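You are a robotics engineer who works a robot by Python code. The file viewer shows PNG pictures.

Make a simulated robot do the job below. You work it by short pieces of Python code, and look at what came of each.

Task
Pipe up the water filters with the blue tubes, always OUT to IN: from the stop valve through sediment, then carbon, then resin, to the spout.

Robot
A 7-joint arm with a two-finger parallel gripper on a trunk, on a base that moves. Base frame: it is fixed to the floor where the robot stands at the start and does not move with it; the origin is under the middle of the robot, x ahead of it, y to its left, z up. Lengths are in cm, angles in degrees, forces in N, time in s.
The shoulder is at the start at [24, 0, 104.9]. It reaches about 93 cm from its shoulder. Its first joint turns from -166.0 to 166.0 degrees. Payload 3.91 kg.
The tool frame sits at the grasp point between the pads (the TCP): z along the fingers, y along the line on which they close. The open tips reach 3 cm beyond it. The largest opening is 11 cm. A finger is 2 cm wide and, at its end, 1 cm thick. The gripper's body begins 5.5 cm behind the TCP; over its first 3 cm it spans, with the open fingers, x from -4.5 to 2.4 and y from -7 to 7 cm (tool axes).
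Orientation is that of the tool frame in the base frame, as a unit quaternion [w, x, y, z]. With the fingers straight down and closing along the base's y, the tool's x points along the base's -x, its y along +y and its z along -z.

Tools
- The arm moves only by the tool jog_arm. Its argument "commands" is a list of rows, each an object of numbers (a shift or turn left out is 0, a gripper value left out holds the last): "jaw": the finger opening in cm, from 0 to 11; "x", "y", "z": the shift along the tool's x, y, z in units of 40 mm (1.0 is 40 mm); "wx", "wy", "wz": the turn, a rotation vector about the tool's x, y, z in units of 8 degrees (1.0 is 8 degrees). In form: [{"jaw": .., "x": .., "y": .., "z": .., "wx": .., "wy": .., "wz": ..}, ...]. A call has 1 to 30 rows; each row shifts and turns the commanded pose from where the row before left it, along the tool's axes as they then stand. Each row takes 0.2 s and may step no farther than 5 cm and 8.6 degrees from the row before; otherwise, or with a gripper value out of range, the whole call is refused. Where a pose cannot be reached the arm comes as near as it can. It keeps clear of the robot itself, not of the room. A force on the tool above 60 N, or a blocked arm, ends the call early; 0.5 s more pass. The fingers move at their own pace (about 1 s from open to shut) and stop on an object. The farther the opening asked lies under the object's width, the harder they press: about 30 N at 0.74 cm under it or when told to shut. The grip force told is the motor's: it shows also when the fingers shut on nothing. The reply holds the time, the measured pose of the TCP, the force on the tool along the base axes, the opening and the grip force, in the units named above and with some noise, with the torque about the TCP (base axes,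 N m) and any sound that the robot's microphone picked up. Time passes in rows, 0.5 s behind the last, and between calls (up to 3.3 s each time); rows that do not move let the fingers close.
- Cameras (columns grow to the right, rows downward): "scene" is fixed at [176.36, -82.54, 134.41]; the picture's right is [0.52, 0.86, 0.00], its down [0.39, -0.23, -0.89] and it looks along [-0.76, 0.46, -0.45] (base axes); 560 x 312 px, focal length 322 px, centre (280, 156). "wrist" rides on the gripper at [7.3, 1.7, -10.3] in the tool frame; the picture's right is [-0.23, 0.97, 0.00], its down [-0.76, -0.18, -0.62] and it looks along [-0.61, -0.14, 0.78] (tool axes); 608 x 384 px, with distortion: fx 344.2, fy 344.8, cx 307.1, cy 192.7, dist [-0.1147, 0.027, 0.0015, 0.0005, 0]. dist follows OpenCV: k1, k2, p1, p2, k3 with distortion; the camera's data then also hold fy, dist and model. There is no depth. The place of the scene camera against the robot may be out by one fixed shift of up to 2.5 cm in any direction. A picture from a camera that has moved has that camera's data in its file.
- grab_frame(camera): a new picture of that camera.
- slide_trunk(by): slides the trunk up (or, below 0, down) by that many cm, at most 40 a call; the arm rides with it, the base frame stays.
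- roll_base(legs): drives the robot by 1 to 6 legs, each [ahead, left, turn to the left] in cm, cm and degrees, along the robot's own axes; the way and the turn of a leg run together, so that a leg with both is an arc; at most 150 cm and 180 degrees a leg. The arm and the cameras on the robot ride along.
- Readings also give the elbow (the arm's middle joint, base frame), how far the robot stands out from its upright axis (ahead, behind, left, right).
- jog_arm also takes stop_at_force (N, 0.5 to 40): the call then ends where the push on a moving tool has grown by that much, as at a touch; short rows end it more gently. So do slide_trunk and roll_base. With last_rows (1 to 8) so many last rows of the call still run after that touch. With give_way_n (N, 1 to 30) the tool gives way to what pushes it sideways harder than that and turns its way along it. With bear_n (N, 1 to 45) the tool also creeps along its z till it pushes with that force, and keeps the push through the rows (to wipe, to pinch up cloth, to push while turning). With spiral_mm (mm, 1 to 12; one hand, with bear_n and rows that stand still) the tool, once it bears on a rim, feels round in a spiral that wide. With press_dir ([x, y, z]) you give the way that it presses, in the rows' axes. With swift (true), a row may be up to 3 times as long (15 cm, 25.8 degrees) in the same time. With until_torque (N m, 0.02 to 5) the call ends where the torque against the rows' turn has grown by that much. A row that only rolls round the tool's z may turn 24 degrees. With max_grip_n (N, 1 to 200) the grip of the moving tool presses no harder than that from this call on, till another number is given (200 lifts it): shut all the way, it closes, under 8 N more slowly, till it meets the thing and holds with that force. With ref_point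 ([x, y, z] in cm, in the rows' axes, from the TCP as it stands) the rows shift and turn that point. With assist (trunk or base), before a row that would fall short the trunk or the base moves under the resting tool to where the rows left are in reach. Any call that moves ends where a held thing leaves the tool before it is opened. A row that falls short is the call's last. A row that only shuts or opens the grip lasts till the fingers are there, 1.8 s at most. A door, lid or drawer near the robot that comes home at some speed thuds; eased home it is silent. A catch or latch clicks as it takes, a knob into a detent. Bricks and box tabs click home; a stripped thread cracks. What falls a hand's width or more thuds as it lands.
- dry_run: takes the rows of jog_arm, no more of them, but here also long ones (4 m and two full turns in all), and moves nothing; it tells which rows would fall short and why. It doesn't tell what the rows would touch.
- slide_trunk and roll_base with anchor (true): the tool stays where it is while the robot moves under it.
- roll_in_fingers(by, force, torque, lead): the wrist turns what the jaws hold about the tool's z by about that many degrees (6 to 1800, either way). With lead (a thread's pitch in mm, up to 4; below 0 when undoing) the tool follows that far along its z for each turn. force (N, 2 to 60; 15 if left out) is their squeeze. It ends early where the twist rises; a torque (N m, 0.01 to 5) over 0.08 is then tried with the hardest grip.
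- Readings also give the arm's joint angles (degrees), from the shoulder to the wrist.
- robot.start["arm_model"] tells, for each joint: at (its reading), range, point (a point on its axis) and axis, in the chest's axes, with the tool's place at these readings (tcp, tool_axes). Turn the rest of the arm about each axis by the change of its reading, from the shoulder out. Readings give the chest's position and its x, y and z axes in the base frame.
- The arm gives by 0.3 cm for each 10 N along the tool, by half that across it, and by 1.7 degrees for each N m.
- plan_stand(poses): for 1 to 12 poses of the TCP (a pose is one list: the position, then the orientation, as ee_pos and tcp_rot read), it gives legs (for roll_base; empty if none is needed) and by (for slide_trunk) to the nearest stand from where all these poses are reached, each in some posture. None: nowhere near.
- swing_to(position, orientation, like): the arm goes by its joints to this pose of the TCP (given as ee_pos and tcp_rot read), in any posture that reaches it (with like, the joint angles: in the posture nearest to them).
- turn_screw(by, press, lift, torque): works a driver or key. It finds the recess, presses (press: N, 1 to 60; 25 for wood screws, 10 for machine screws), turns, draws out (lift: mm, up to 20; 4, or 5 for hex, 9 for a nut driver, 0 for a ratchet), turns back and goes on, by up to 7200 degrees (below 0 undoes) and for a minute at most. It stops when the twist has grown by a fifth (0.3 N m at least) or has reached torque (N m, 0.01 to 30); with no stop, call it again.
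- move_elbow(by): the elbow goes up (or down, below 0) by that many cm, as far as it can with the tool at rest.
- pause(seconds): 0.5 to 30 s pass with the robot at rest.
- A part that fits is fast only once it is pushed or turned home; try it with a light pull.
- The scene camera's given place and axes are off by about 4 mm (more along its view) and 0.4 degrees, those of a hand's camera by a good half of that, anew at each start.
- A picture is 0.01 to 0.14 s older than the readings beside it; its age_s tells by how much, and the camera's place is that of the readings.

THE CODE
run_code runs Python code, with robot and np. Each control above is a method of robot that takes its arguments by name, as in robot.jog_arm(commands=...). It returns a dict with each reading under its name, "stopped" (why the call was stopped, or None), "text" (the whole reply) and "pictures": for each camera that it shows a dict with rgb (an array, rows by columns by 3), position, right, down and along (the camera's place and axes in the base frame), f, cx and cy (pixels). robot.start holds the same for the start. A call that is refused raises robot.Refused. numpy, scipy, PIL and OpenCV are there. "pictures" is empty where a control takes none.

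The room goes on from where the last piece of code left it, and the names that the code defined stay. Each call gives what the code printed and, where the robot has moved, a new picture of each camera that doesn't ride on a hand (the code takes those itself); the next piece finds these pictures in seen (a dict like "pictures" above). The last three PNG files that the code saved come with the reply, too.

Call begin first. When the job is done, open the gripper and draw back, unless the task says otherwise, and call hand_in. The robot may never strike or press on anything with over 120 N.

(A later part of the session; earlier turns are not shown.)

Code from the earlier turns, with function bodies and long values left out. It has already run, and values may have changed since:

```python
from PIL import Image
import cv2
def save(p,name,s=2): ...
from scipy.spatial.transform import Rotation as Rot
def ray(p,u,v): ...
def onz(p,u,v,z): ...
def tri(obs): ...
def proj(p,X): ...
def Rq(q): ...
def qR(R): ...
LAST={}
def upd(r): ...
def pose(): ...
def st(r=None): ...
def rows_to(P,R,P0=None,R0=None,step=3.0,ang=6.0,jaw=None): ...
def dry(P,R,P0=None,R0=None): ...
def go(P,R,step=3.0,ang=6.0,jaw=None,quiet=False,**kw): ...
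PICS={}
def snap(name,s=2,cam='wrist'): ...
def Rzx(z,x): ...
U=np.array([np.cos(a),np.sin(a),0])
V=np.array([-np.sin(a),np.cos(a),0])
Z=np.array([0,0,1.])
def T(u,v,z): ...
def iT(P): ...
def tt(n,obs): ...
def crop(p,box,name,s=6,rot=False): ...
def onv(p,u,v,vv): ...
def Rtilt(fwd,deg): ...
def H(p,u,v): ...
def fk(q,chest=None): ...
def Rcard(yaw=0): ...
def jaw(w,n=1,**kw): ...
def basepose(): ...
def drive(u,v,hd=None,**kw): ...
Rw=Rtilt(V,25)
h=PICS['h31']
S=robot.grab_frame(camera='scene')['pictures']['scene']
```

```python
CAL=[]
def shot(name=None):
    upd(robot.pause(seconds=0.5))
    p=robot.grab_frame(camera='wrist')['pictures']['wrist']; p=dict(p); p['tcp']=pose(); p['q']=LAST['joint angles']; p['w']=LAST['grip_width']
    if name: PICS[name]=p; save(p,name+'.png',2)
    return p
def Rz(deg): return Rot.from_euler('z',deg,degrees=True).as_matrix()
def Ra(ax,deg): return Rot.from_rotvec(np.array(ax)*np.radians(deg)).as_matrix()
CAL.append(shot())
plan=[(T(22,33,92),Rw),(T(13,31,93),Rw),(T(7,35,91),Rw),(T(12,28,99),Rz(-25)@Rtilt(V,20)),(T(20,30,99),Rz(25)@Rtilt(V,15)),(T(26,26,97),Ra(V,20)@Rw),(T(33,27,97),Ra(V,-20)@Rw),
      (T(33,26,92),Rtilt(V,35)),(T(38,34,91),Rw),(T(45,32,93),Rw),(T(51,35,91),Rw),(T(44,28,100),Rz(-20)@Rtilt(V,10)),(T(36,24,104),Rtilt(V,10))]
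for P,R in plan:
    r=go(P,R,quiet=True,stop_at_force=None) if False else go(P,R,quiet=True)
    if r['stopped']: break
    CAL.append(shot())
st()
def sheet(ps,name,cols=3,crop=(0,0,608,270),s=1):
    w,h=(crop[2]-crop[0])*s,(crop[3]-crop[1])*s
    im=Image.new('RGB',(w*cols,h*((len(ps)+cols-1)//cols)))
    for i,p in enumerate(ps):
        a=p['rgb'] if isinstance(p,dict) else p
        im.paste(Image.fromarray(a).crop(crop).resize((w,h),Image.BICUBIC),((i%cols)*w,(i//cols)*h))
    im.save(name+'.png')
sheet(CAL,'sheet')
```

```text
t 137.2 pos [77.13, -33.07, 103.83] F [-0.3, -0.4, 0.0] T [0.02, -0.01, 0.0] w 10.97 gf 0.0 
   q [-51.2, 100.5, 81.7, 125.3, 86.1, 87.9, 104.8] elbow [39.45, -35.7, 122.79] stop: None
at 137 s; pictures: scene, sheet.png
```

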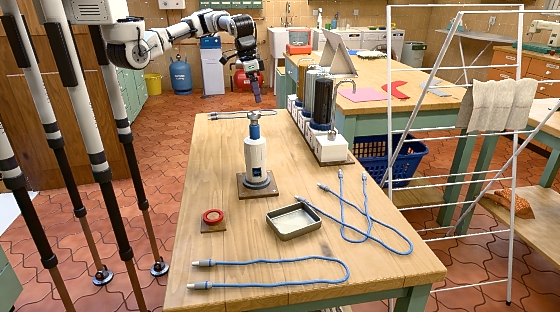

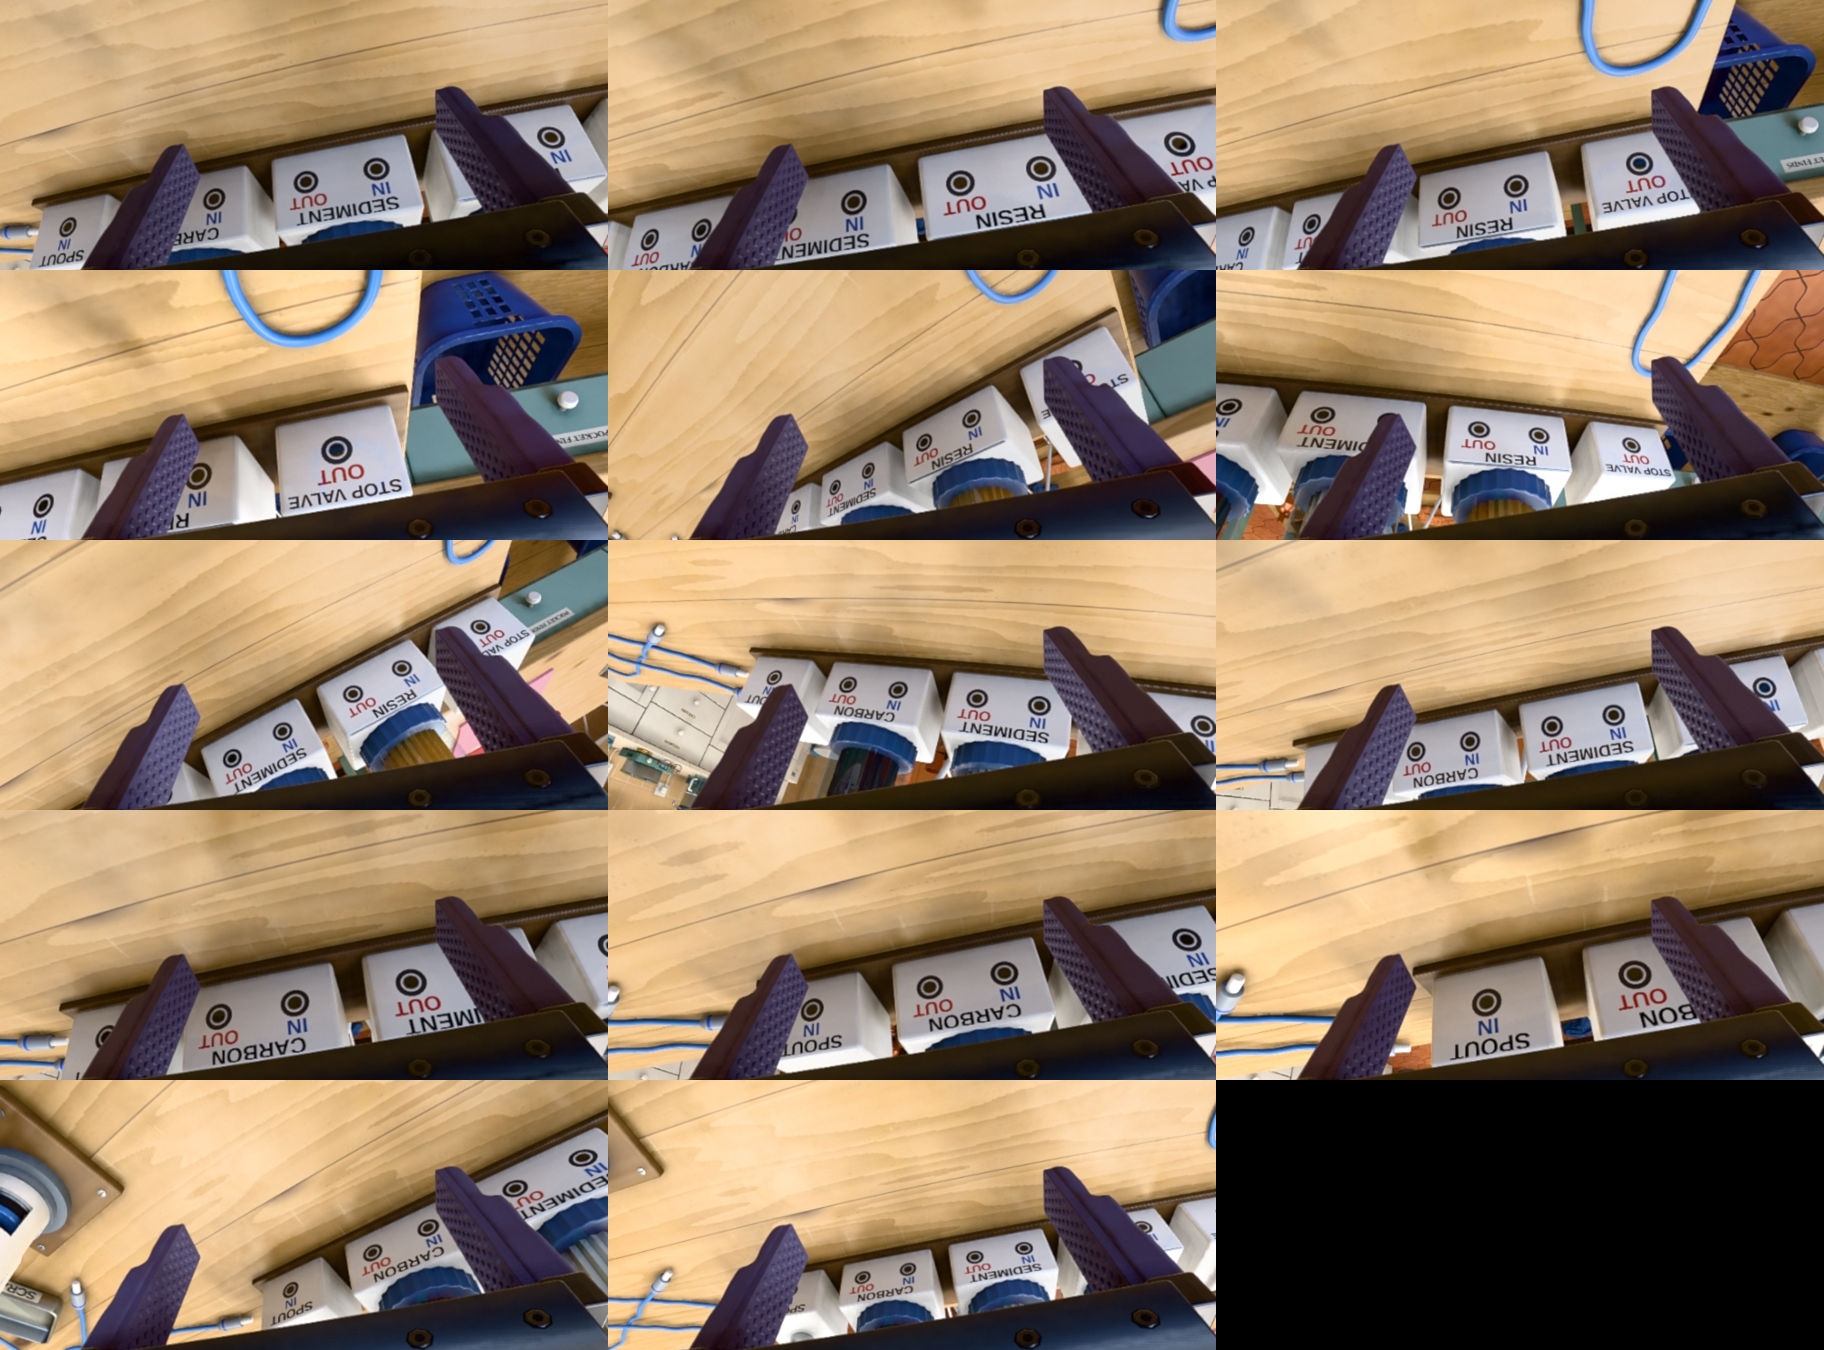

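```python
from scipy.optimize import least_squares
NAMES=['stop','res_in','res_out','sed_in','sed_out','car_in','car_out','spout']
PORT={n:T(u,42.05,87.3) for n,u in zip(NAMES,[6.45,15.45,20.65,28.05,33.25,40.65,45.85,54.9])}
def rectify(p,C,e1,e2,half=2.0,res=0.025,h2=None):
    h2=h2 or half
    g=np.arange(-half,half+1e-6,res);g2=np.arange(-h2,h2+1e-6,res);A,B=np.meshgrid(g,g2)
    X=C+A.reshape(-1,1)*e1+B.reshape(-1,1)*e2
    uv=fproj(p,X).astype(np.float32).reshape(len(g2),len(g),2)
    return cv2.remap(p['rgb'],uv[...,0],uv[...,1],cv2.INTER_CUBIC,borderValue=(0,0,0))
def fproj(p,X):
    X=np.atleast_2d(np.array(X,float))-np.array(p['position'])
    z=X@np.array(p['along']);x=X@np.array(p['right'])/z;y=X@np.array(p['down'])/z
    if 'dist' in p:
        k1,k2,p1,p2,k3=p['dist'];r2=x*x+y*y;f=1+k1*r2+k2*r2*r2+k3*r2**3
        x,y=x*f+2*p1*x*y+p2*(r2+2*x*x),y*f+p1*(r2+2*y*y)+2*p2*x*y
    return np.stack([p['cx']+p['f']*x,p['cy']+p.get('fy',p['f'])*y],1)
g=np.arange(-1.1,1.1+1e-6,0.025);A,B=np.meshgrid(g,g);rr=np.hypot(A,B)
TM=np.where((rr<0.46)|((rr>0.66)&(rr<0.95)),0.,1.).astype(np.float32);TM=cv2.GaussianBlur(TM,(0,0),2.5)
def findring(p,C,half=2.0):
    im=rectify(p,C,U,-Z,half).astype(np.float32).mean(2)
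    m=cv2.matchTemplate(im,TM,cv2.TM_CCOEFF_NORMED);_,s,_,(x,y)=cv2.minMaxLoc(m)
    if not(0<x<m.shape[1]-1 and 0<y<m.shape[0]-1): return None,0
    dx=0.5*(m[y,x-1]-m[y,x+1])/(m[y,x-1]-2*m[y,x]+m[y,x+1]);dy=0.5*(m[y-1,x]-m[y+1,x])/(m[y-1,x]-2*m[y,x]+m[y+1,x])
    X=C+((x+dx)*0.025+1.1-half)*U-((y+dy)*0.025+1.1-half)*Z
    return X,s
OBS=[]
for i,p in enumerate(CAL):
    out=[]
    for j,n in enumerate(NAMES):
        uv=fproj(p,PORT[n])[0]
        if not(12<uv[0]<596 and 10<uv[1]<260): continue
        X,s=findring(p,PORT[n])
        if s>0.75: OBS.append((i,j,fproj(p,X)[0])); d=iT(X)-iT(PORT[n]); out.append('%s %.2f %.2f(%.2f)'%(n,d[0],d[2],s))
    print(i,'; '.join(out))
p=CAL[0];P,R=p['tcp'];print(R.T@(p['position']-P),R.T@p['right'],R.T@p['down'],R.T@p['along'])
```

```text
0 res_in -0.17 0.15(0.99); sed_in -0.18 0.15(0.99); sed_out -0.13 0.15(0.98); car_in -0.17 0.14(0.98); spout -0.20 0.15(0.97)
1 stop -0.11 0.19(0.98); res_in -0.18 0.19(0.98); res_out -0.16 0.20(0.98); sed_in -0.22 0.20(0.98); car_in -0.22 0.20(0.88); car_out -0.18 0.21(0.98)
2 stop -0.14 0.07(0.98); res_in -0.23 0.06(0.98); res_out -0.22 0.05(0.98); sed_out -0.30 0.04(0.95); car_in -0.39 0.03(0.96)
3 stop -0.03 0.19(0.98); res_in -0.12 0.19(0.85); sed_in -0.19 0.18(0.97)
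4 res_in -0.07 0.07(0.98); res_out -0.06 0.07(0.96); sed_in -0.12 0.08(0.94); sed_out -0.11 0.08(0.92); car_in -0.18 0.08(0.88)
5 stop -0.15 -0.04(0.97); res_in -0.18 -0.03(0.98); res_out -0.14 -0.03(0.98); sed_out -0.14 -0.03(0.98)
6 stop -0.03 0.11(0.97); res_in -0.11 0.11(0.97); res_out -0.09 0.11(0.98); sed_in -0.16 0.11(0.98); sed_out -0.14 0.11(0.97)
7 sed_in -0.22 -0.03(0.98); sed_out -0.20 -0.03(0.98); car_in -0.27 -0.04(0.97); car_out -0.25 -0.05(0.97); spout -0.37 -0.05(0.95)
8 res_in -0.30 0.10(0.85); sed_in -0.30 0.10(0.99); sed_out -0.26 0.10(0.98); car_in -0.30 0.10(0.98); car_out -0.26 0.11(0.97)
9 sed_out -0.39 -0.01(0.98); car_in -0.43 0.00(0.98); car_out -0.39 0.01(0.98)
10 sed_in -0.41 0.01(0.98); car_in -0.39 0.00(0.98); car_out -0.34 0.00(0.98); spout -0.39 0.00(0.94)
11 car_out -0.38 0.16(0.98); spout -0.47 0.15(0.98)
12 sed_in -0.30 0.14(0.98); sed_out -0.29 0.13(0.96); car_in -0.35 0.12(0.98); car_out -0.32 0.11(0.98); spout -0.41 0.10(0.95)
13 sed_in -0.23 -0.00(0.96); sed_out -0.20 0.01(0.96); car_in -0.25 0.02(0.95); car_out -0.23 0.03(0.96)
[  7.4    1.67 -10.35] [-0.23  0.97  0.  ] [-0.76 -0.18 -0.63] [-0.61 -0.14  0.78]
at 137 s; pictures: none, as the robot has not moved
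```

```python
def camR(p): 
    M=np.stack([p['right'],p['down'],p['along']],1); u,_,vt=np.linalg.svd(M); return u@vt
def adj(p,m,e=None):
    # m: mount correction in camera axes (3 shift cm, 3 rot deg); e: pose error in base axes about the TCP
    R=camR(p);t=np.array(p['position'])+R@m[:3];R=R@Rot.from_rotvec(np.radians(m[3:])).as_matrix()
    if e is not None:
        Re=Rot.from_rotvec(np.radians(e[3:])).as_matrix();c=p['tcp'][0]
        t=c+Re@(t-c)+e[:3];R=Re@R
    q=dict(p);q['position']=t;q['right'],q['down'],q['along']=R.T;return q
def ports_of(b): return np.array([T(b[j],b[8]+b[10]*(b[j]-30),b[9]) for j in range(8)])
def resid(x):
    m=x[:6];Pp=ports_of(x[6:17]);E=x[17:].reshape(-1,6)
    ps=[adj(p,m,E[i]) for i,p in enumerate(CAL)]
    r=[(fproj(ps[i],Pp[j])[0]-uv)/0.15 for i,j,uv in OBS]
    return np.concatenate([np.ravel(r),m[:3]/0.2,m[3:]/0.25,(E[:,:3]/0.07).ravel(),(E[:,3:]/0.1).ravel()])
x0=np.concatenate([np.zeros(6),[iT(PORT[n])[0] for n in NAMES],[42.05,87.3,0],np.zeros(6*len(CAL))])
sol=least_squares(resid,x0,loss='soft_l1');x=sol.x
sd=np.sqrt(np.diag(np.linalg.inv(sol.jac.T@sol.jac)))
np.set_printoptions(precision=3,suppress=True,linewidth=160)
print('mount',x[:6],sd[:6]);print('board',x[6:17],sd[6:17]);print(np.diff(x[6:14]))
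print('px rms',np.sqrt(np.mean(resid(x)[:2*len(OBS)]**2))*0.15);print(x[17:].reshape(-1,6))
MOUNT=x[:6].copy();BOARD=x[6:17].copy()
```

```text
mount [-0.104 -0.019  0.036 -0.035 -0.041  0.019] [0.097 0.12  0.102 0.117 0.093 0.076]
board [ 6.549 15.428 20.622 27.923 33.123 40.427 45.63  54.542 41.922 87.43  -0.001] [0.103 0.099 0.099 0.099 0.1   0.102 0.105 0.115 0.094 0.125 0.002]
[8.88  5.194 7.301 5.199 7.305 5.203 8.912]
px rms 0.021567646379913746
[[-0.061  0.067 -0.08  -0.011  0.011  0.014]
 [ 0.021 -0.015 -0.092  0.002  0.069  0.049]
 [ 0.052 -0.084  0.061 -0.015 -0.091 -0.041]
 [-0.008 -0.058 -0.057 -0.023 -0.012 -0.005]
 [-0.015  0.03   0.005  0.02   0.02  -0.007]
 [-0.008  0.015  0.02   0.014  0.001 -0.007]
 [-0.064  0.003  0.023  0.01   0.004  0.024]
 [-0.066 -0.022  0.085 -0.001 -0.052 -0.021]
 [ 0.04   0.055 -0.008  0.004 -0.    -0.021]
 [ 0.11  -0.031  0.08   0.027  0.027 -0.044]
 [ 0.035  0.04   0.046  0.021 -0.009  0.01 ]
 [ 0.005 -0.052 -0.04  -0.024 -0.023  0.009]
 [ 0.015  0.005 -0.053 -0.021 -0.007  0.035]
 [-0.039  0.031  0.     0.032  0.064 -0.009]]
at 137 s; pictures: none, as the robot has not moved
```

```python
PORT={n:P for n,P in zip(NAMES,ports_of(BOARD))}
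_shot=shot
def shot(name=None):
    p=adj(_shot(name),MOUNT)
    if name: PICS[name]=p
    return p
def dirv(deg): return np.cos(np.radians(deg))*U+np.sin(np.radians(deg))*V
def Rp(yaw,t=20): return Rtilt(dirv(yaw),t)
def path(wps,step=3.0,ang=6.0,P0=None,R0=None,jaw=None):
    rows=[]
    if P0 is None: P0,R0=pose()
    for P,R in wps:
        rows+=rows_to(P,R,P0,R0,step,ang,jaw);P0,R0=np.array(P,float),R
    return rows
def drypath(wps):
    for step,ang in ((5,8),(8,12),(12,18),(20,30)):
        rows=path(wps,step,ang)
        if len(rows)<=30: break
    r=robot.dry_run(commands=rows);print(len(rows),r['text']);return 'every row' in r['text']
def gopath(wps,step=3.0,ang=6.0,jaw=None,**kw):
    rows=path(wps,step,ang,jaw=jaw)
    for i in range(0,len(rows),30):
        r=upd(robot.jog_arm(commands=rows[i:i+30],**kw))
        if r['stopped']: print(r['text']);break
    P,R=wps[-1];p,Rr=pose()
    st();print('   table',iT(p),'err %.2f cm %.2f deg'%(np.linalg.norm(p-P),np.degrees(np.linalg.norm(Rot.from_matrix(Rr.T@R).as_rotvec()))))
    return r
drypath([(T(22,18,102),Rp(180,10)),(T(10,12,98),Rp(270)),(T(10,9,87.3),Rp(270))])
```

```text
27 every row is in reach
at 137 s; pictures: scene
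```

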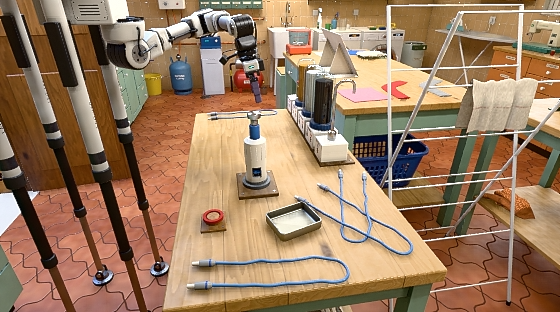

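```python
gopath([(T(22,18,102),Rp(180,10)),(T(9,13,97),Rp(270))]); shot('i1')
gopath([(T(8,9.5,90.5),Rp(270))]); shot('i2');
```

```text
t 144.3 pos [48.14, -33.53, 97.19] F [0.9, -0.4, 0.0] T [0.04, 0.02, 0.02] w 10.97 gf 0.0 
   q [-85.6, 106.7, 99.2, 121.4, 69.4, 90.7, -31.6] elbow [24.53, -50.28, 126.25] stop: None
   table [ 9.043 13.021 97.19 ] err 0.20 cm 0.14 deg
t 145.8 pos [45.89, -36.62, 90.23] F [0.2, 0.8, -0.7] T [0.01, -0.01, 0.0] w 10.97 gf 0.1 
   q [-89.0, 102.6, 107.8, 125.4, 78.6, 85.2, -31.8] elbow [22.84, -51.57, 122.52] stop: None
   table [ 8.063  9.327 90.23 ] err 0.33 cm 0.10 deg
at 146 s; pictures: scene, i1.png, i2.png
```

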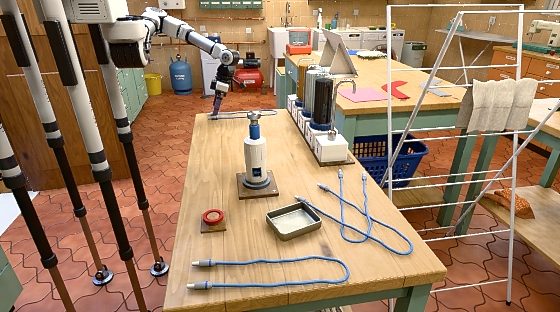

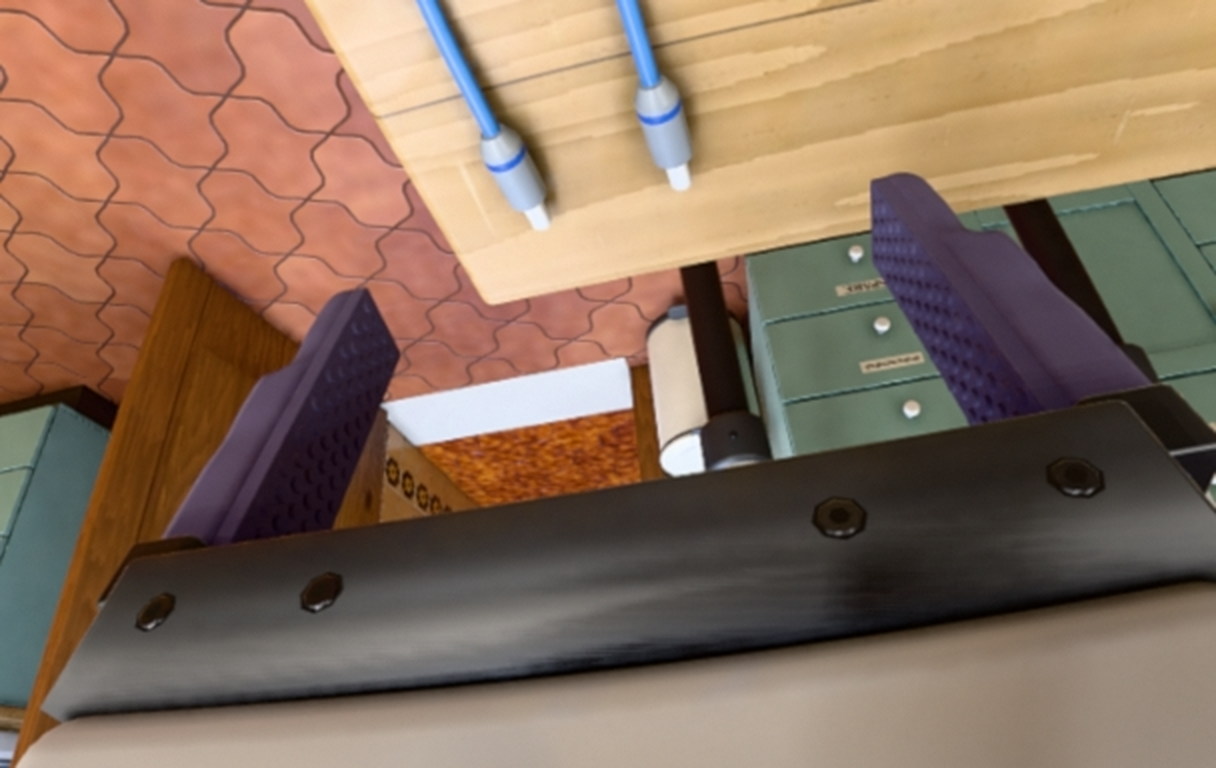

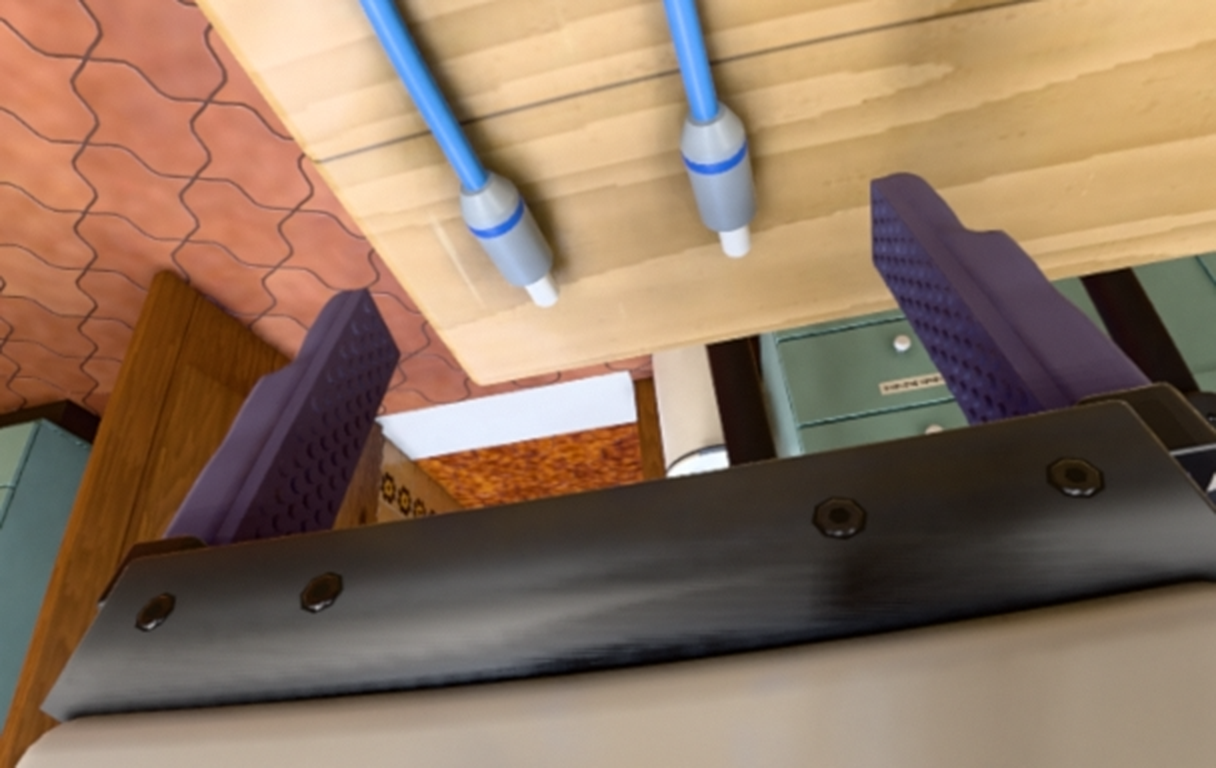

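```python
gopath([(T(10,9,93),Rp(270,10)),(T(10,7.5,89.5),Rp(180,0))]); shot('i3')
gopath([(T(7,7.5,89.5),Rp(180,25))]); shot('i4')
ims=[rectify(PICS[n],T(8,7.5,84.8),V,U,4,0.01,4) for n in ('i3','i4')]
Image.fromarray(np.hstack(ims)).save('rect.png')
```

```text
t 150.3 pos [47.11, -38.82, 89.53] F [0.1, 0.5, 0.2] T [0.0, 0.01, 0.01] w 10.97 gf 0.0 
   q [-102.3, 99.9, 106.6, 140.7, 96.8, 71.7, 52.0] elbow [19.69, -59.37, 121.6] stop: None
   table [ 9.996  7.717 89.53 ] err 0.22 cm 0.28 deg
t 152.3 pos [44.33, -37.9, 89.7] F [0.4, 0.5, -0.1] T [0.0, 0.04, 0.01] w 10.97 gf 0.1 
   q [-91.0, 105.9, 113.9, 144.8, 115.2, 84.0, 32.9] elbow [22.88, -53.09, 124.97] stop: None
   table [ 7.071  7.569 89.7  ] err 0.22 cm 0.18 deg
at 153 s; pictures: scene, i3.png, i4.png, rect.png
```

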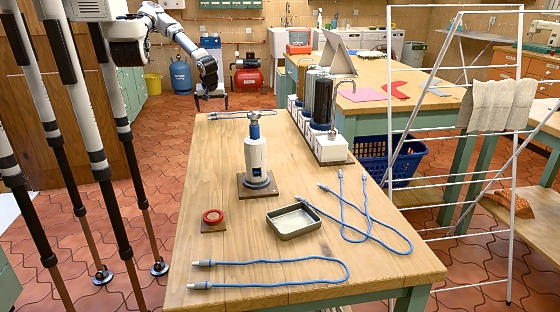

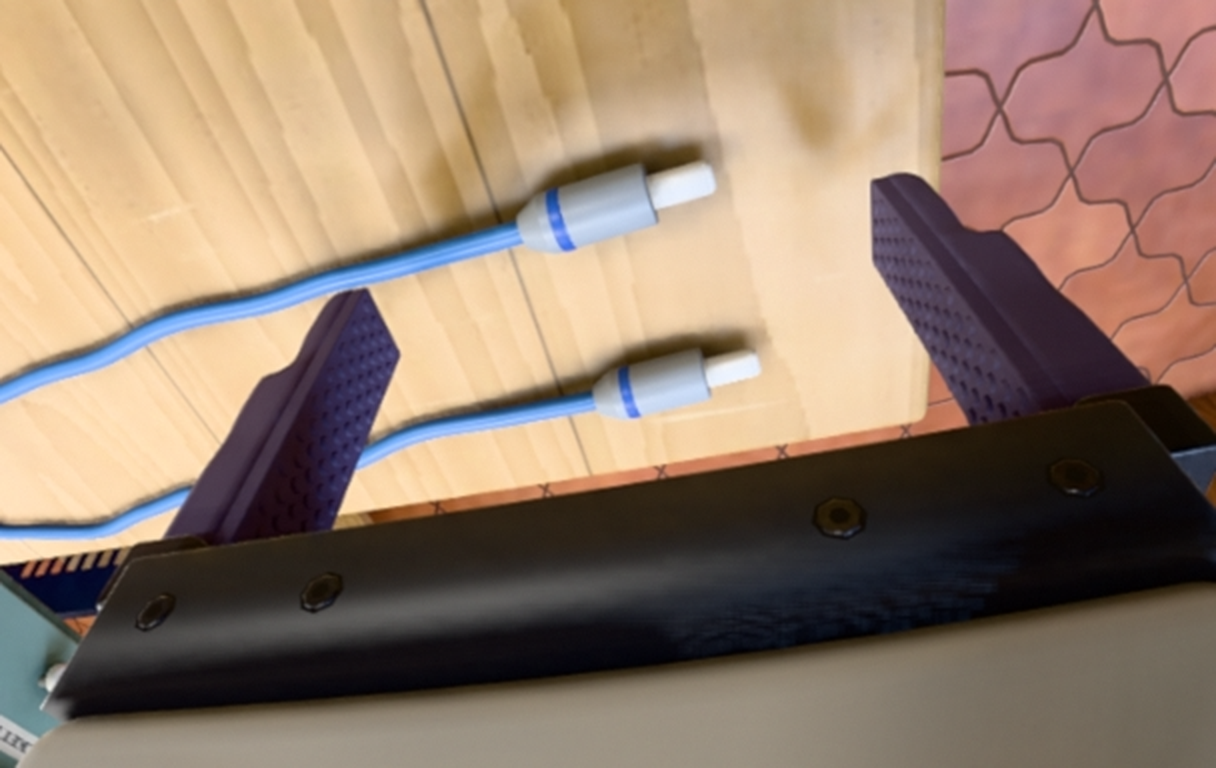

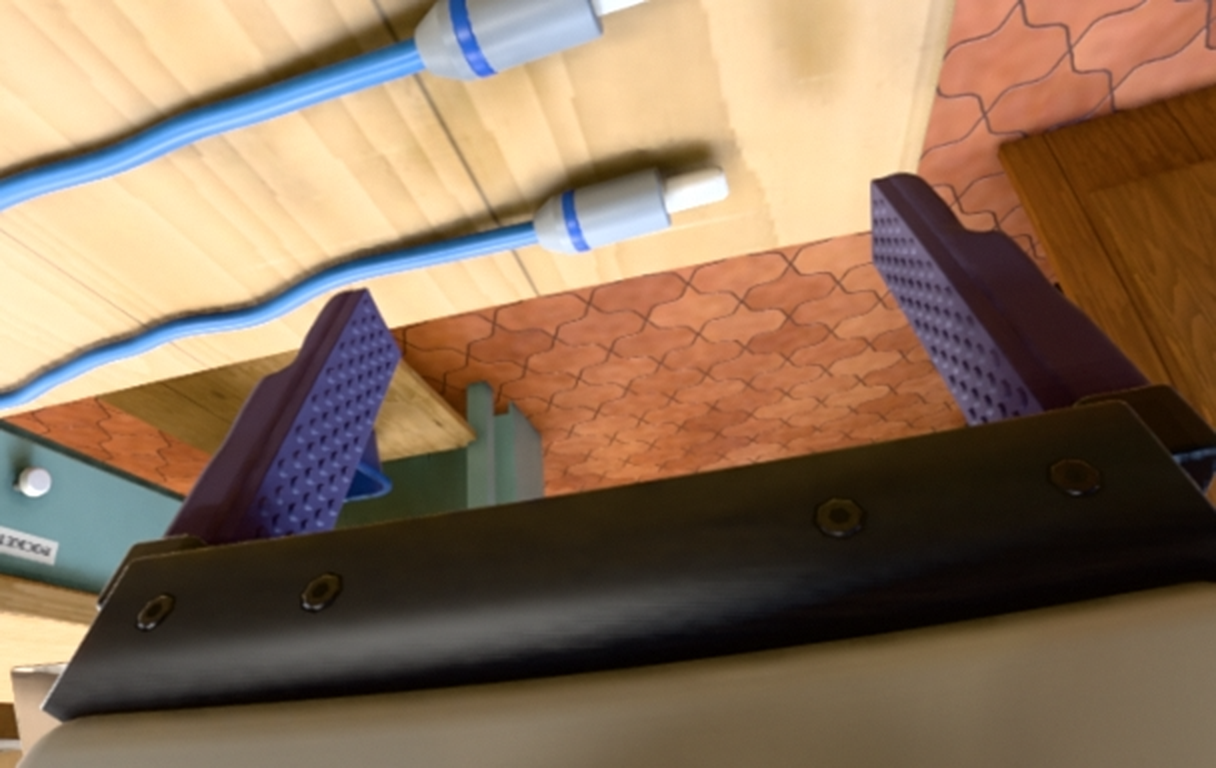

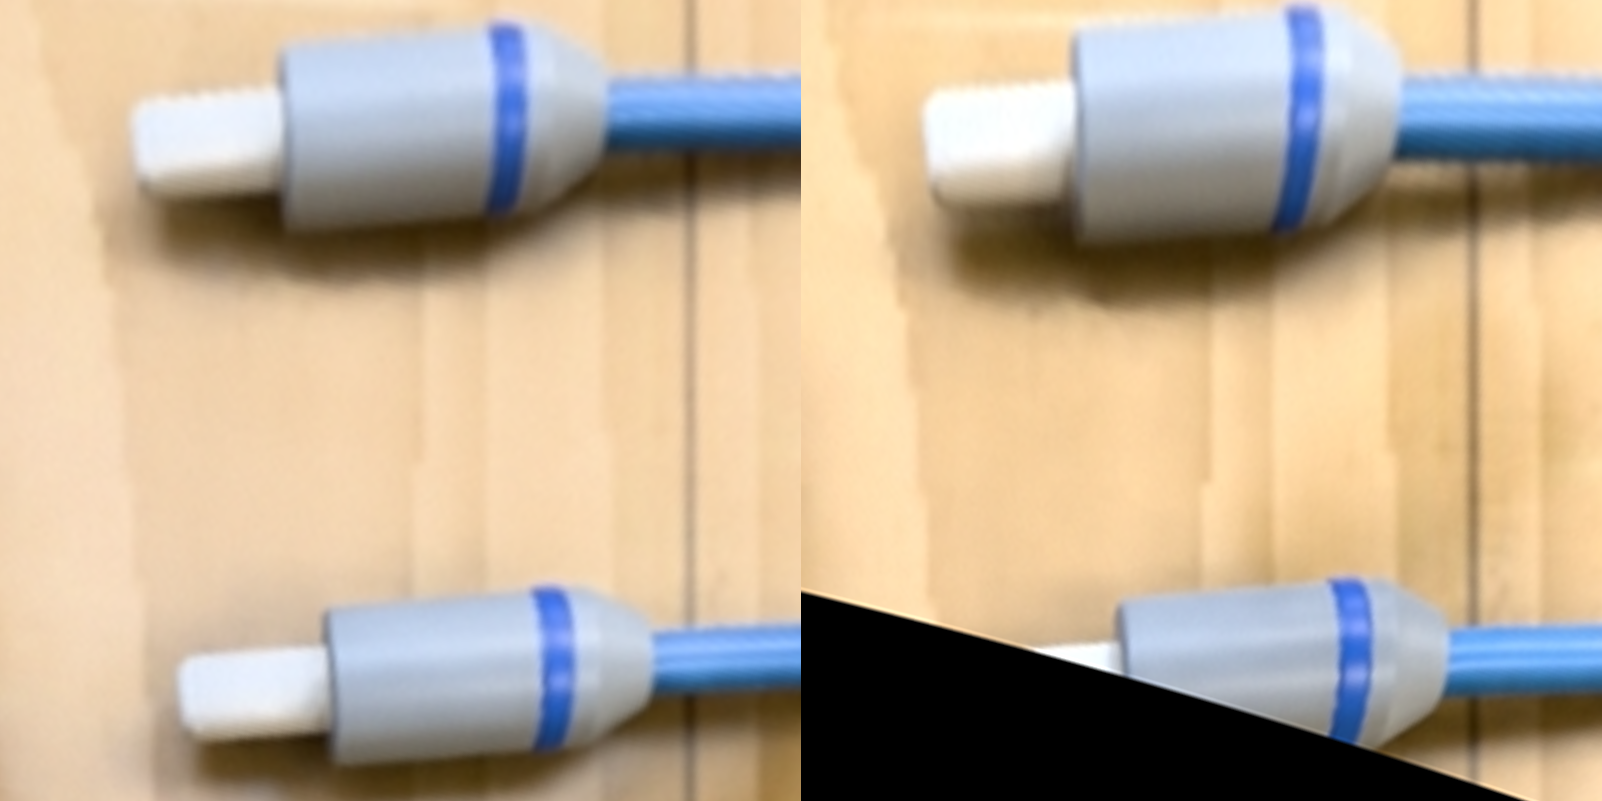

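```python
SH=dict(rs=0.40,ls=1.5,rb=0.72,lc=4.0,le=4.78,re=0.42,r0=3.55,r1=3.85,rt=0.31)
TH=np.linspace(0,2*np.pi,40,endpoint=False)
def circ(tip,a,s,r,th=TH,e1=None):
    if e1 is None: e1=np.cross(a,Z);e1/=np.linalg.norm(e1)
    e2=np.cross(a,e1)
    return tip-s*a+r*(np.outer(np.cos(th),e1)+np.outer(np.sin(th),e2))
def plug_polys(p,tip,a,sh=None):
    sh=sh or SH
    hull=lambda cs: cv2.convexHull(fproj(p,np.vstack([circ(tip,a,s,r) for s,r in cs])).astype(np.float32))[:,0]
    stem=hull([(0,sh['rs']-0.08),(0.12,sh['rs']),(sh['ls'],sh['rs'])])
    body=hull([(sh['ls'],sh['rb']),(sh['lc'],sh['rb']),(sh['le'],sh['re'])])
    tube=hull([(sh['le'],sh['rt']),(sh['le']+0.8,sh['rt'])])
    c=np.array(p['position'])-(tip-3.7*a);e1=c-a*(c@a);dd=np.linalg.norm(e1);e1/=dd
    m=np.arccos(min(0.99,sh['rb']/dd));th=np.linspace(-m,m,21)
    ring=fproj(p,np.vstack([circ(tip,a,sh['r0'],sh['rb']+0.01,th,e1),circ(tip,a,sh['r1'],sh['rb']+0.01,th[::-1],e1)]))
    front=(np.array(p['position'])-(tip-sh['ls']*a))@a>0; back=(np.array(p['position'])-(tip-sh['le']*a))@a<0
    order=([] if front else [(1,stem)])+([] if back else [(4,tube)])+[(2,body),(3,ring)]+([(1,stem)] if front else [])+([(4,tube)] if back else [])
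    return order
def render(p,tip,a,box,sh=None,ss=6):
    x0,y0,x1,y1=box;L=np.zeros(((y1-y0)*ss,(x1-x0)*ss),np.uint8)
    for k,poly in plug_polys(p,tip,a,sh):
        cv2.fillPoly(L,[np.round(((poly-[x0,y0]+0.5)*ss-0.5)*16).astype(np.int32)],k,cv2.LINE_8,4)
    return np.stack([cv2.GaussianBlur(cv2.resize((L==k).astype(np.float32),(x1-x0,y1-y0),interpolation=cv2.INTER_AREA),(0,0),0.8) for k in range(5)],-1)
def chroma(rgb):
    f=rgb.astype(np.float32);return (f[...,2]-f[...,0])/(f.sum(2)+20)
def axis(yaw,pitch=0): return np.cos(np.radians(pitch))*dirv(yaw)+np.sin(np.radians(pitch))*Z
def prep(p,tip,a,m=9):
    pts=np.vstack([q for k,q in plug_polys(p,tip,a)])
    box=(max(0,int(pts[:,0].min())-m),max(0,int(pts[:,1].min())-m),min(608,int(pts[:,0].max())+m),min(384,int(pts[:,1].max())+m))
    c=np.clip(chroma(p['rgb'][box[1]:box[3],box[0]:box[2]]),-0.11,0.33)
    M=render(p,tip,a,box);w=cv2.dilate((M[...,1:4].sum(2)>0.3).astype(np.uint8),cv2.getStructuringElement(cv2.MORPH_ELLIPSE,(11,11)))>0
    return box,c,w
def perr(p,tip,a,pr,sh=None):
    box,c,w=pr;M=render(p,tip,a,box,sh)[w];y=c[w]
    col=np.linalg.solve(M.T@M+2*np.eye(5),M.T@y+2*np.array([-0.11,0.0,0.05,0.33,0.28]))
    return M@col-y
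def lsq(f,x0,d,it=12,fs=0.03):
    x=np.array(x0,float);d=np.array(d,float)
    for k in range(it):
        r=f(x);w=1/np.sqrt(1+(r/fs)**2)**0.5*1.0
        J=np.stack([(f(x+np.eye(len(x))[i]*d[i])-f(x-np.eye(len(x))[i]*d[i]))/2 for i in range(len(x))],1)
        s=np.linalg.lstsq(J*w[:,None],-r*w,rcond=None)[0];s=np.clip(s,-5,5);x+=s*d
        if np.abs(s).max()<0.05: break
    return x,float(np.sqrt(np.mean(f(x)**2)))
def overlay(p,tip,a,s=8,m=25,extra=None):
    pts=np.vstack([q for k,q in plug_polys(p,tip,a)]);c=(pts.min(0)+pts.max(0))/2;hw=50
    x0=int(np.clip(c[0]-hw,0,608-2*hw));y0=int(np.clip(c[1]-hw,0,384-2*hw))
    im=cv2.resize(p['rgb'][y0:y0+2*hw,x0:x0+2*hw],None,fx=s,fy=s,interpolation=cv2.INTER_CUBIC).copy()
    for k,q in plug_polys(p,tip,a)+(extra or []): cv2.polylines(im,[np.round(((q-[x0,y0]+0.5)*s-0.5)*16).astype(np.int32)],True,(255,0,0) if k<9 else (0,255,0),1,cv2.LINE_AA,4)
    return im
i1,i2,i3,i4=[PICS[n] for n in('i1','i2','i3','i4')]
keys=['rs','ls','rb','lc','le','re','r0','r1']
def unpack(x):
    sh=dict(SH);sh.update(dict(zip(keys,x[7:15])));return [(T(x[0],x[1],x[6]),axis(x[2])),(T(x[3],x[4],x[6]),axis(x[5]))],sh
x=np.array([10.95,5.8,273,5.45,5.33,273,84.8]+[SH[k] for k in keys]+[0]*9)
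views=[(i3,0,-1),(i3,1,-1),(i2,0,0),(i2,1,0),(i4,1,1),(i1,0,2),(i1,1,2)]
for rep in range(2):
    pl,sh=unpack(x);prs=[prep(p,*pl[k]) for p,k,e in views]
    def f(x):
        pl,sh=unpack(x);E=np.vstack([x[15:].reshape(3,3),np.zeros(3)])
        return np.concatenate([perr(p,pl[k][0]+E[e],pl[k][1],pr,sh) for (p,k,e),pr in zip(views,prs)]+[x[15:]*0.6])
    x,e=lsq(f,x,[.03,.03,.5,.03,.03,.5,.03]+[.02]*8+[.03]*9,it=8);print(x,e)
pl,sh=unpack(x);print(sh);SH=sh
Image.fromarray(np.vstack([np.hstack([overlay(p,*pl[k],s=5) for p in(i2,i3,i1)]) for k in(0,1)])).save('ov.png')
```

```text
[ 10.863   5.472 273.784   5.268   4.978 272.575  84.708   0.357   1.62    0.689   3.943   4.747   0.375   3.835   4.248  -0.148  -0.064   0.06   -0.26
   0.169  -0.252  -0.035  -0.009   0.288] 0.060394882491465025
[ 10.803   5.242 273.824   5.149   4.772 272.766  84.549   0.34    1.597   0.691   3.985   4.79    0.382   4.094   4.369  -0.059  -0.034   0.051  -0.209
   0.044  -0.12   -0.004  -0.121   0.218] 0.05723617715799732
{'rs': np.float64(0.33994988813354654), 'ls': np.float64(1.5968120787449185), 'rb': np.float64(0.690966960156509), 'lc': np.float64(3.985265533917137), 'le': np.float64(4.789693755947609), 're': np.float64(0.3816686995575763), 'r0': np.float64(4.094287754264516), 'r1': np.float64(4.369446924355618), 'rt': 0.31}
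at 153 s; pictures: ov.png
```

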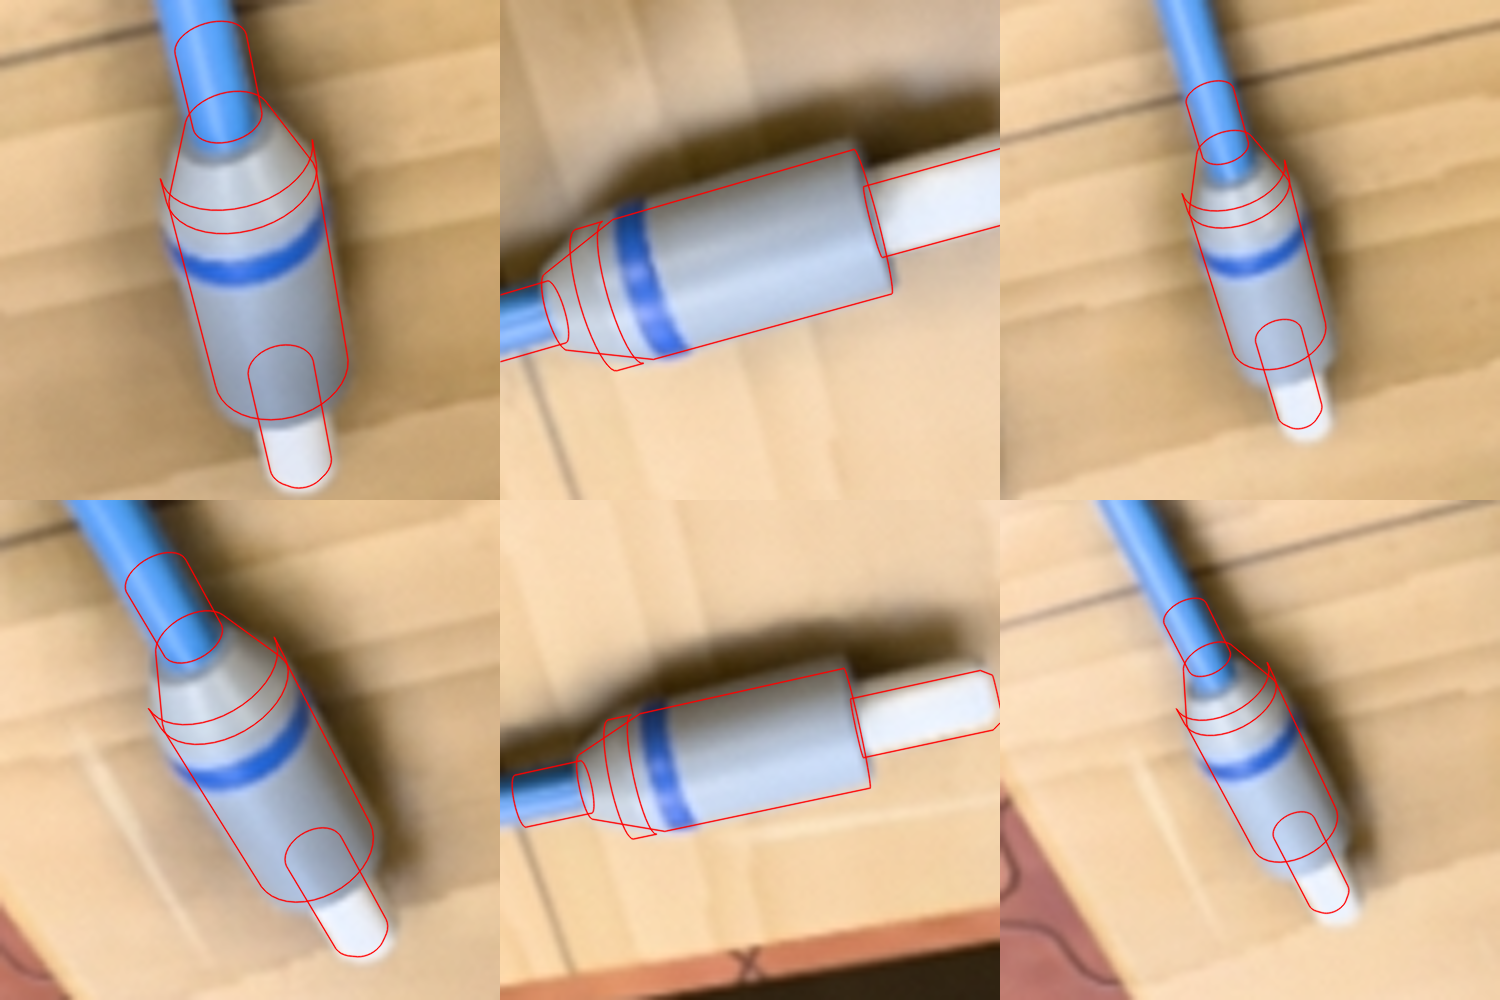

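```python
SH=dict(rs=0.39,ls=1.5,rb=0.72,lc=4.0,le=4.75,re=0.42,r0=3.55,r1=3.85,rt=0.30)
def fitplug(p,u,v,yaw,z=84.75,search=0.6,fitpitch=False):
    for rep in range(2):
        pr=prep(p,T(u,v,z),axis(yaw),m=14)
        if search and rep==0:
            pr=(pr[0],pr[1],np.ones_like(pr[2]))
            best=min((float(np.abs(perr(p,T(u+du,v+dv,z),axis(yaw),pr)).mean()),du,dv) for du in np.linspace(-search,search,7) for dv in np.linspace(-search,search,7))
            u+=best[1];v+=best[2];pr=prep(p,T(u,v,z),axis(yaw))
        c=T(u,v,z)-3*axis(yaw);c=iT(c)
        x,e=lsq(lambda x:perr(p,T(x[0],x[1],z)+3*axis(x[2]),axis(x[2]),pr),[c[0],c[1],yaw],[.04,.04,1.0])
        yaw=x[2];u,v,_=iT(T(x[0],x[1],z)+3*axis(yaw))
    return float(u),float(v),float(yaw),e
ims=[]
for k,g in enumerate([(10.95,5.8,273),(5.45,5.33,273)]):
    row=[]
    for p in (i2,i3,i1,i4):
        if p is i4 and k==0: row.append(row[-1]*0);continue
        u,v,y,e=fitplug(p,*g);print(k,np.array([u,v,y,e]));row.append(overlay(p,T(u,v,84.75),axis(y),s=4))
    ims.append(np.hstack(row))
Image.fromarray(np.vstack(ims)).save('ov.png')
```

```text
0 [ 10.766   5.413 274.167   0.035]
0 [ 10.873   5.244 273.448   0.027]
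0 [ 10.859   5.138 274.025   0.018]
1 [  5.157   4.962 272.792   0.041]
1 [  5.319   4.799 272.889   0.032]
1 [  5.233   4.664 273.452   0.023]
1 [  5.296   4.712 272.446   0.037]
at 153 s; pictures: ov.png
```

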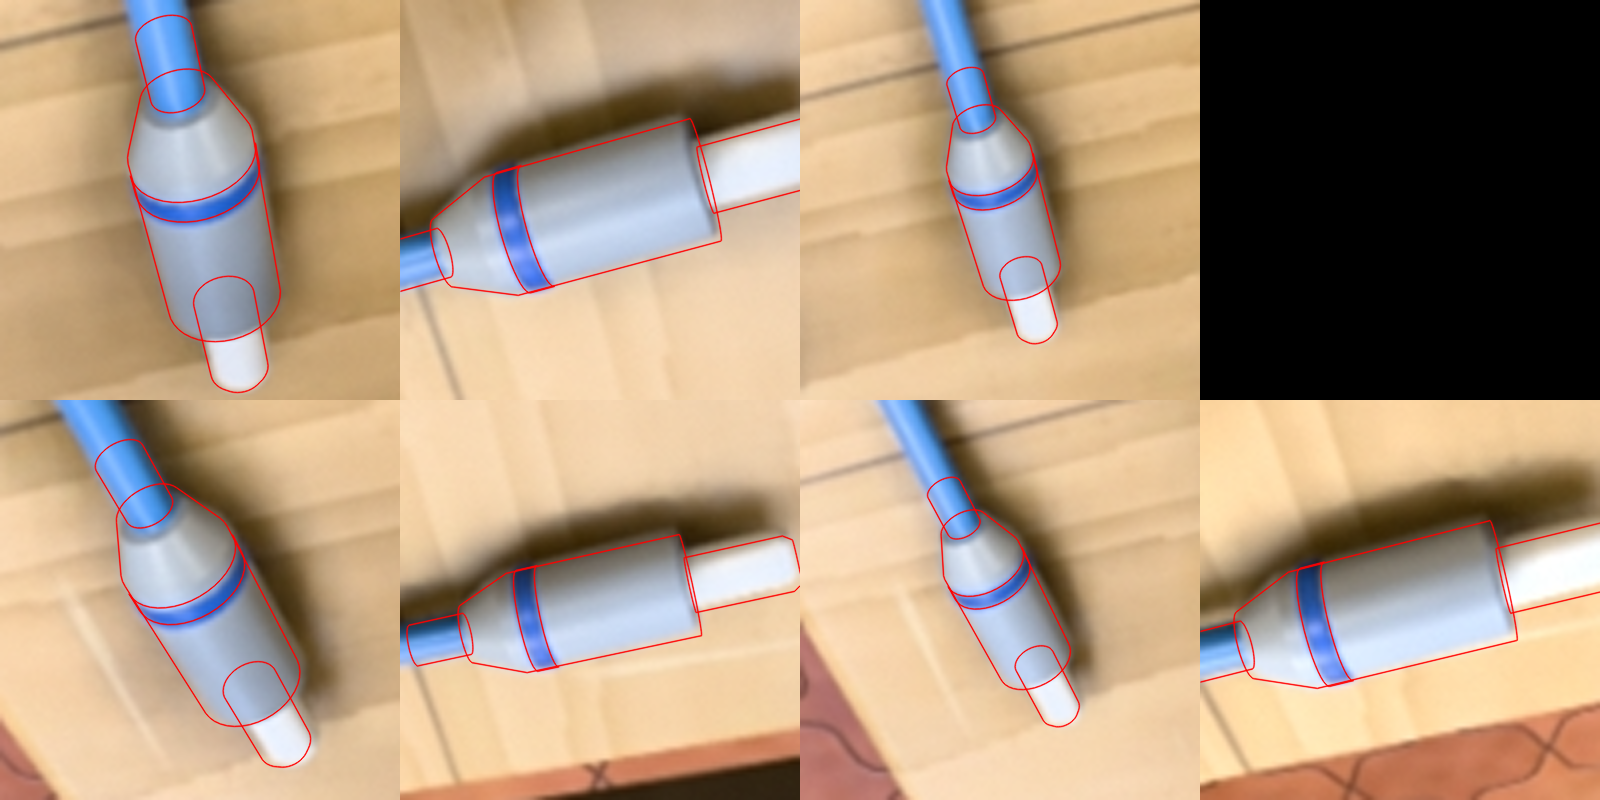

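```python
ZA=84.75; SG=3.0; GZ=2.65
def pickpose(u,v,yaw,t=20):
    R=Rp(yaw,t);return T(u,v,ZA)-SG*axis(yaw)-GZ*R[:,2],R
g=(5.27,4.78,272.9)
P,R=pickpose(*g)
gopath([(T(8,9,94),Rp(200,15)),(P+5*Z,R)],jaw=3.8)
gopath([(P+2.5*Z,R)],step=1)
p=shot('j1');g=fitplug(p,*g[:3]);print(g)
Image.fromarray(overlay(p,T(g[0],g[1],ZA),axis(g[2]),s=6)).save('ov.png')
```

```text
t 156.5 pos [42.82, -36.16, 92.15] F [-0.1, -0.7, 0.3] T [-0.03, 0.01, -0.01] w 3.75 gf 0.2 
   q [-94.0, 102.7, 104.9, 123.7, 77.0, 88.2, -28.7] elbow [21.3, -54.48, 123.09] stop: None
   table [ 5.034  8.646 92.15 ] err 0.10 cm 0.33 deg
t 157.6 pos [42.8, -36.2, 89.73] F [0.8, 0.2, -0.4] T [-0.03, -0.01, 0.0] w 3.75 gf 0.1 
   q [-92.8, 101.1, 107.9, 123.3, 80.1, 86.6, -29.6] elbow [21.77, -54.25, 122.12] stop: None
   table [ 5.03   8.601 89.73 ] err 0.09 cm 0.27 deg
(5.151695894022084, 4.94093594480587, 273.58398222279703, 0.025175930675041456)
at 158 s; pictures: scene, j1.png, ov.png
```

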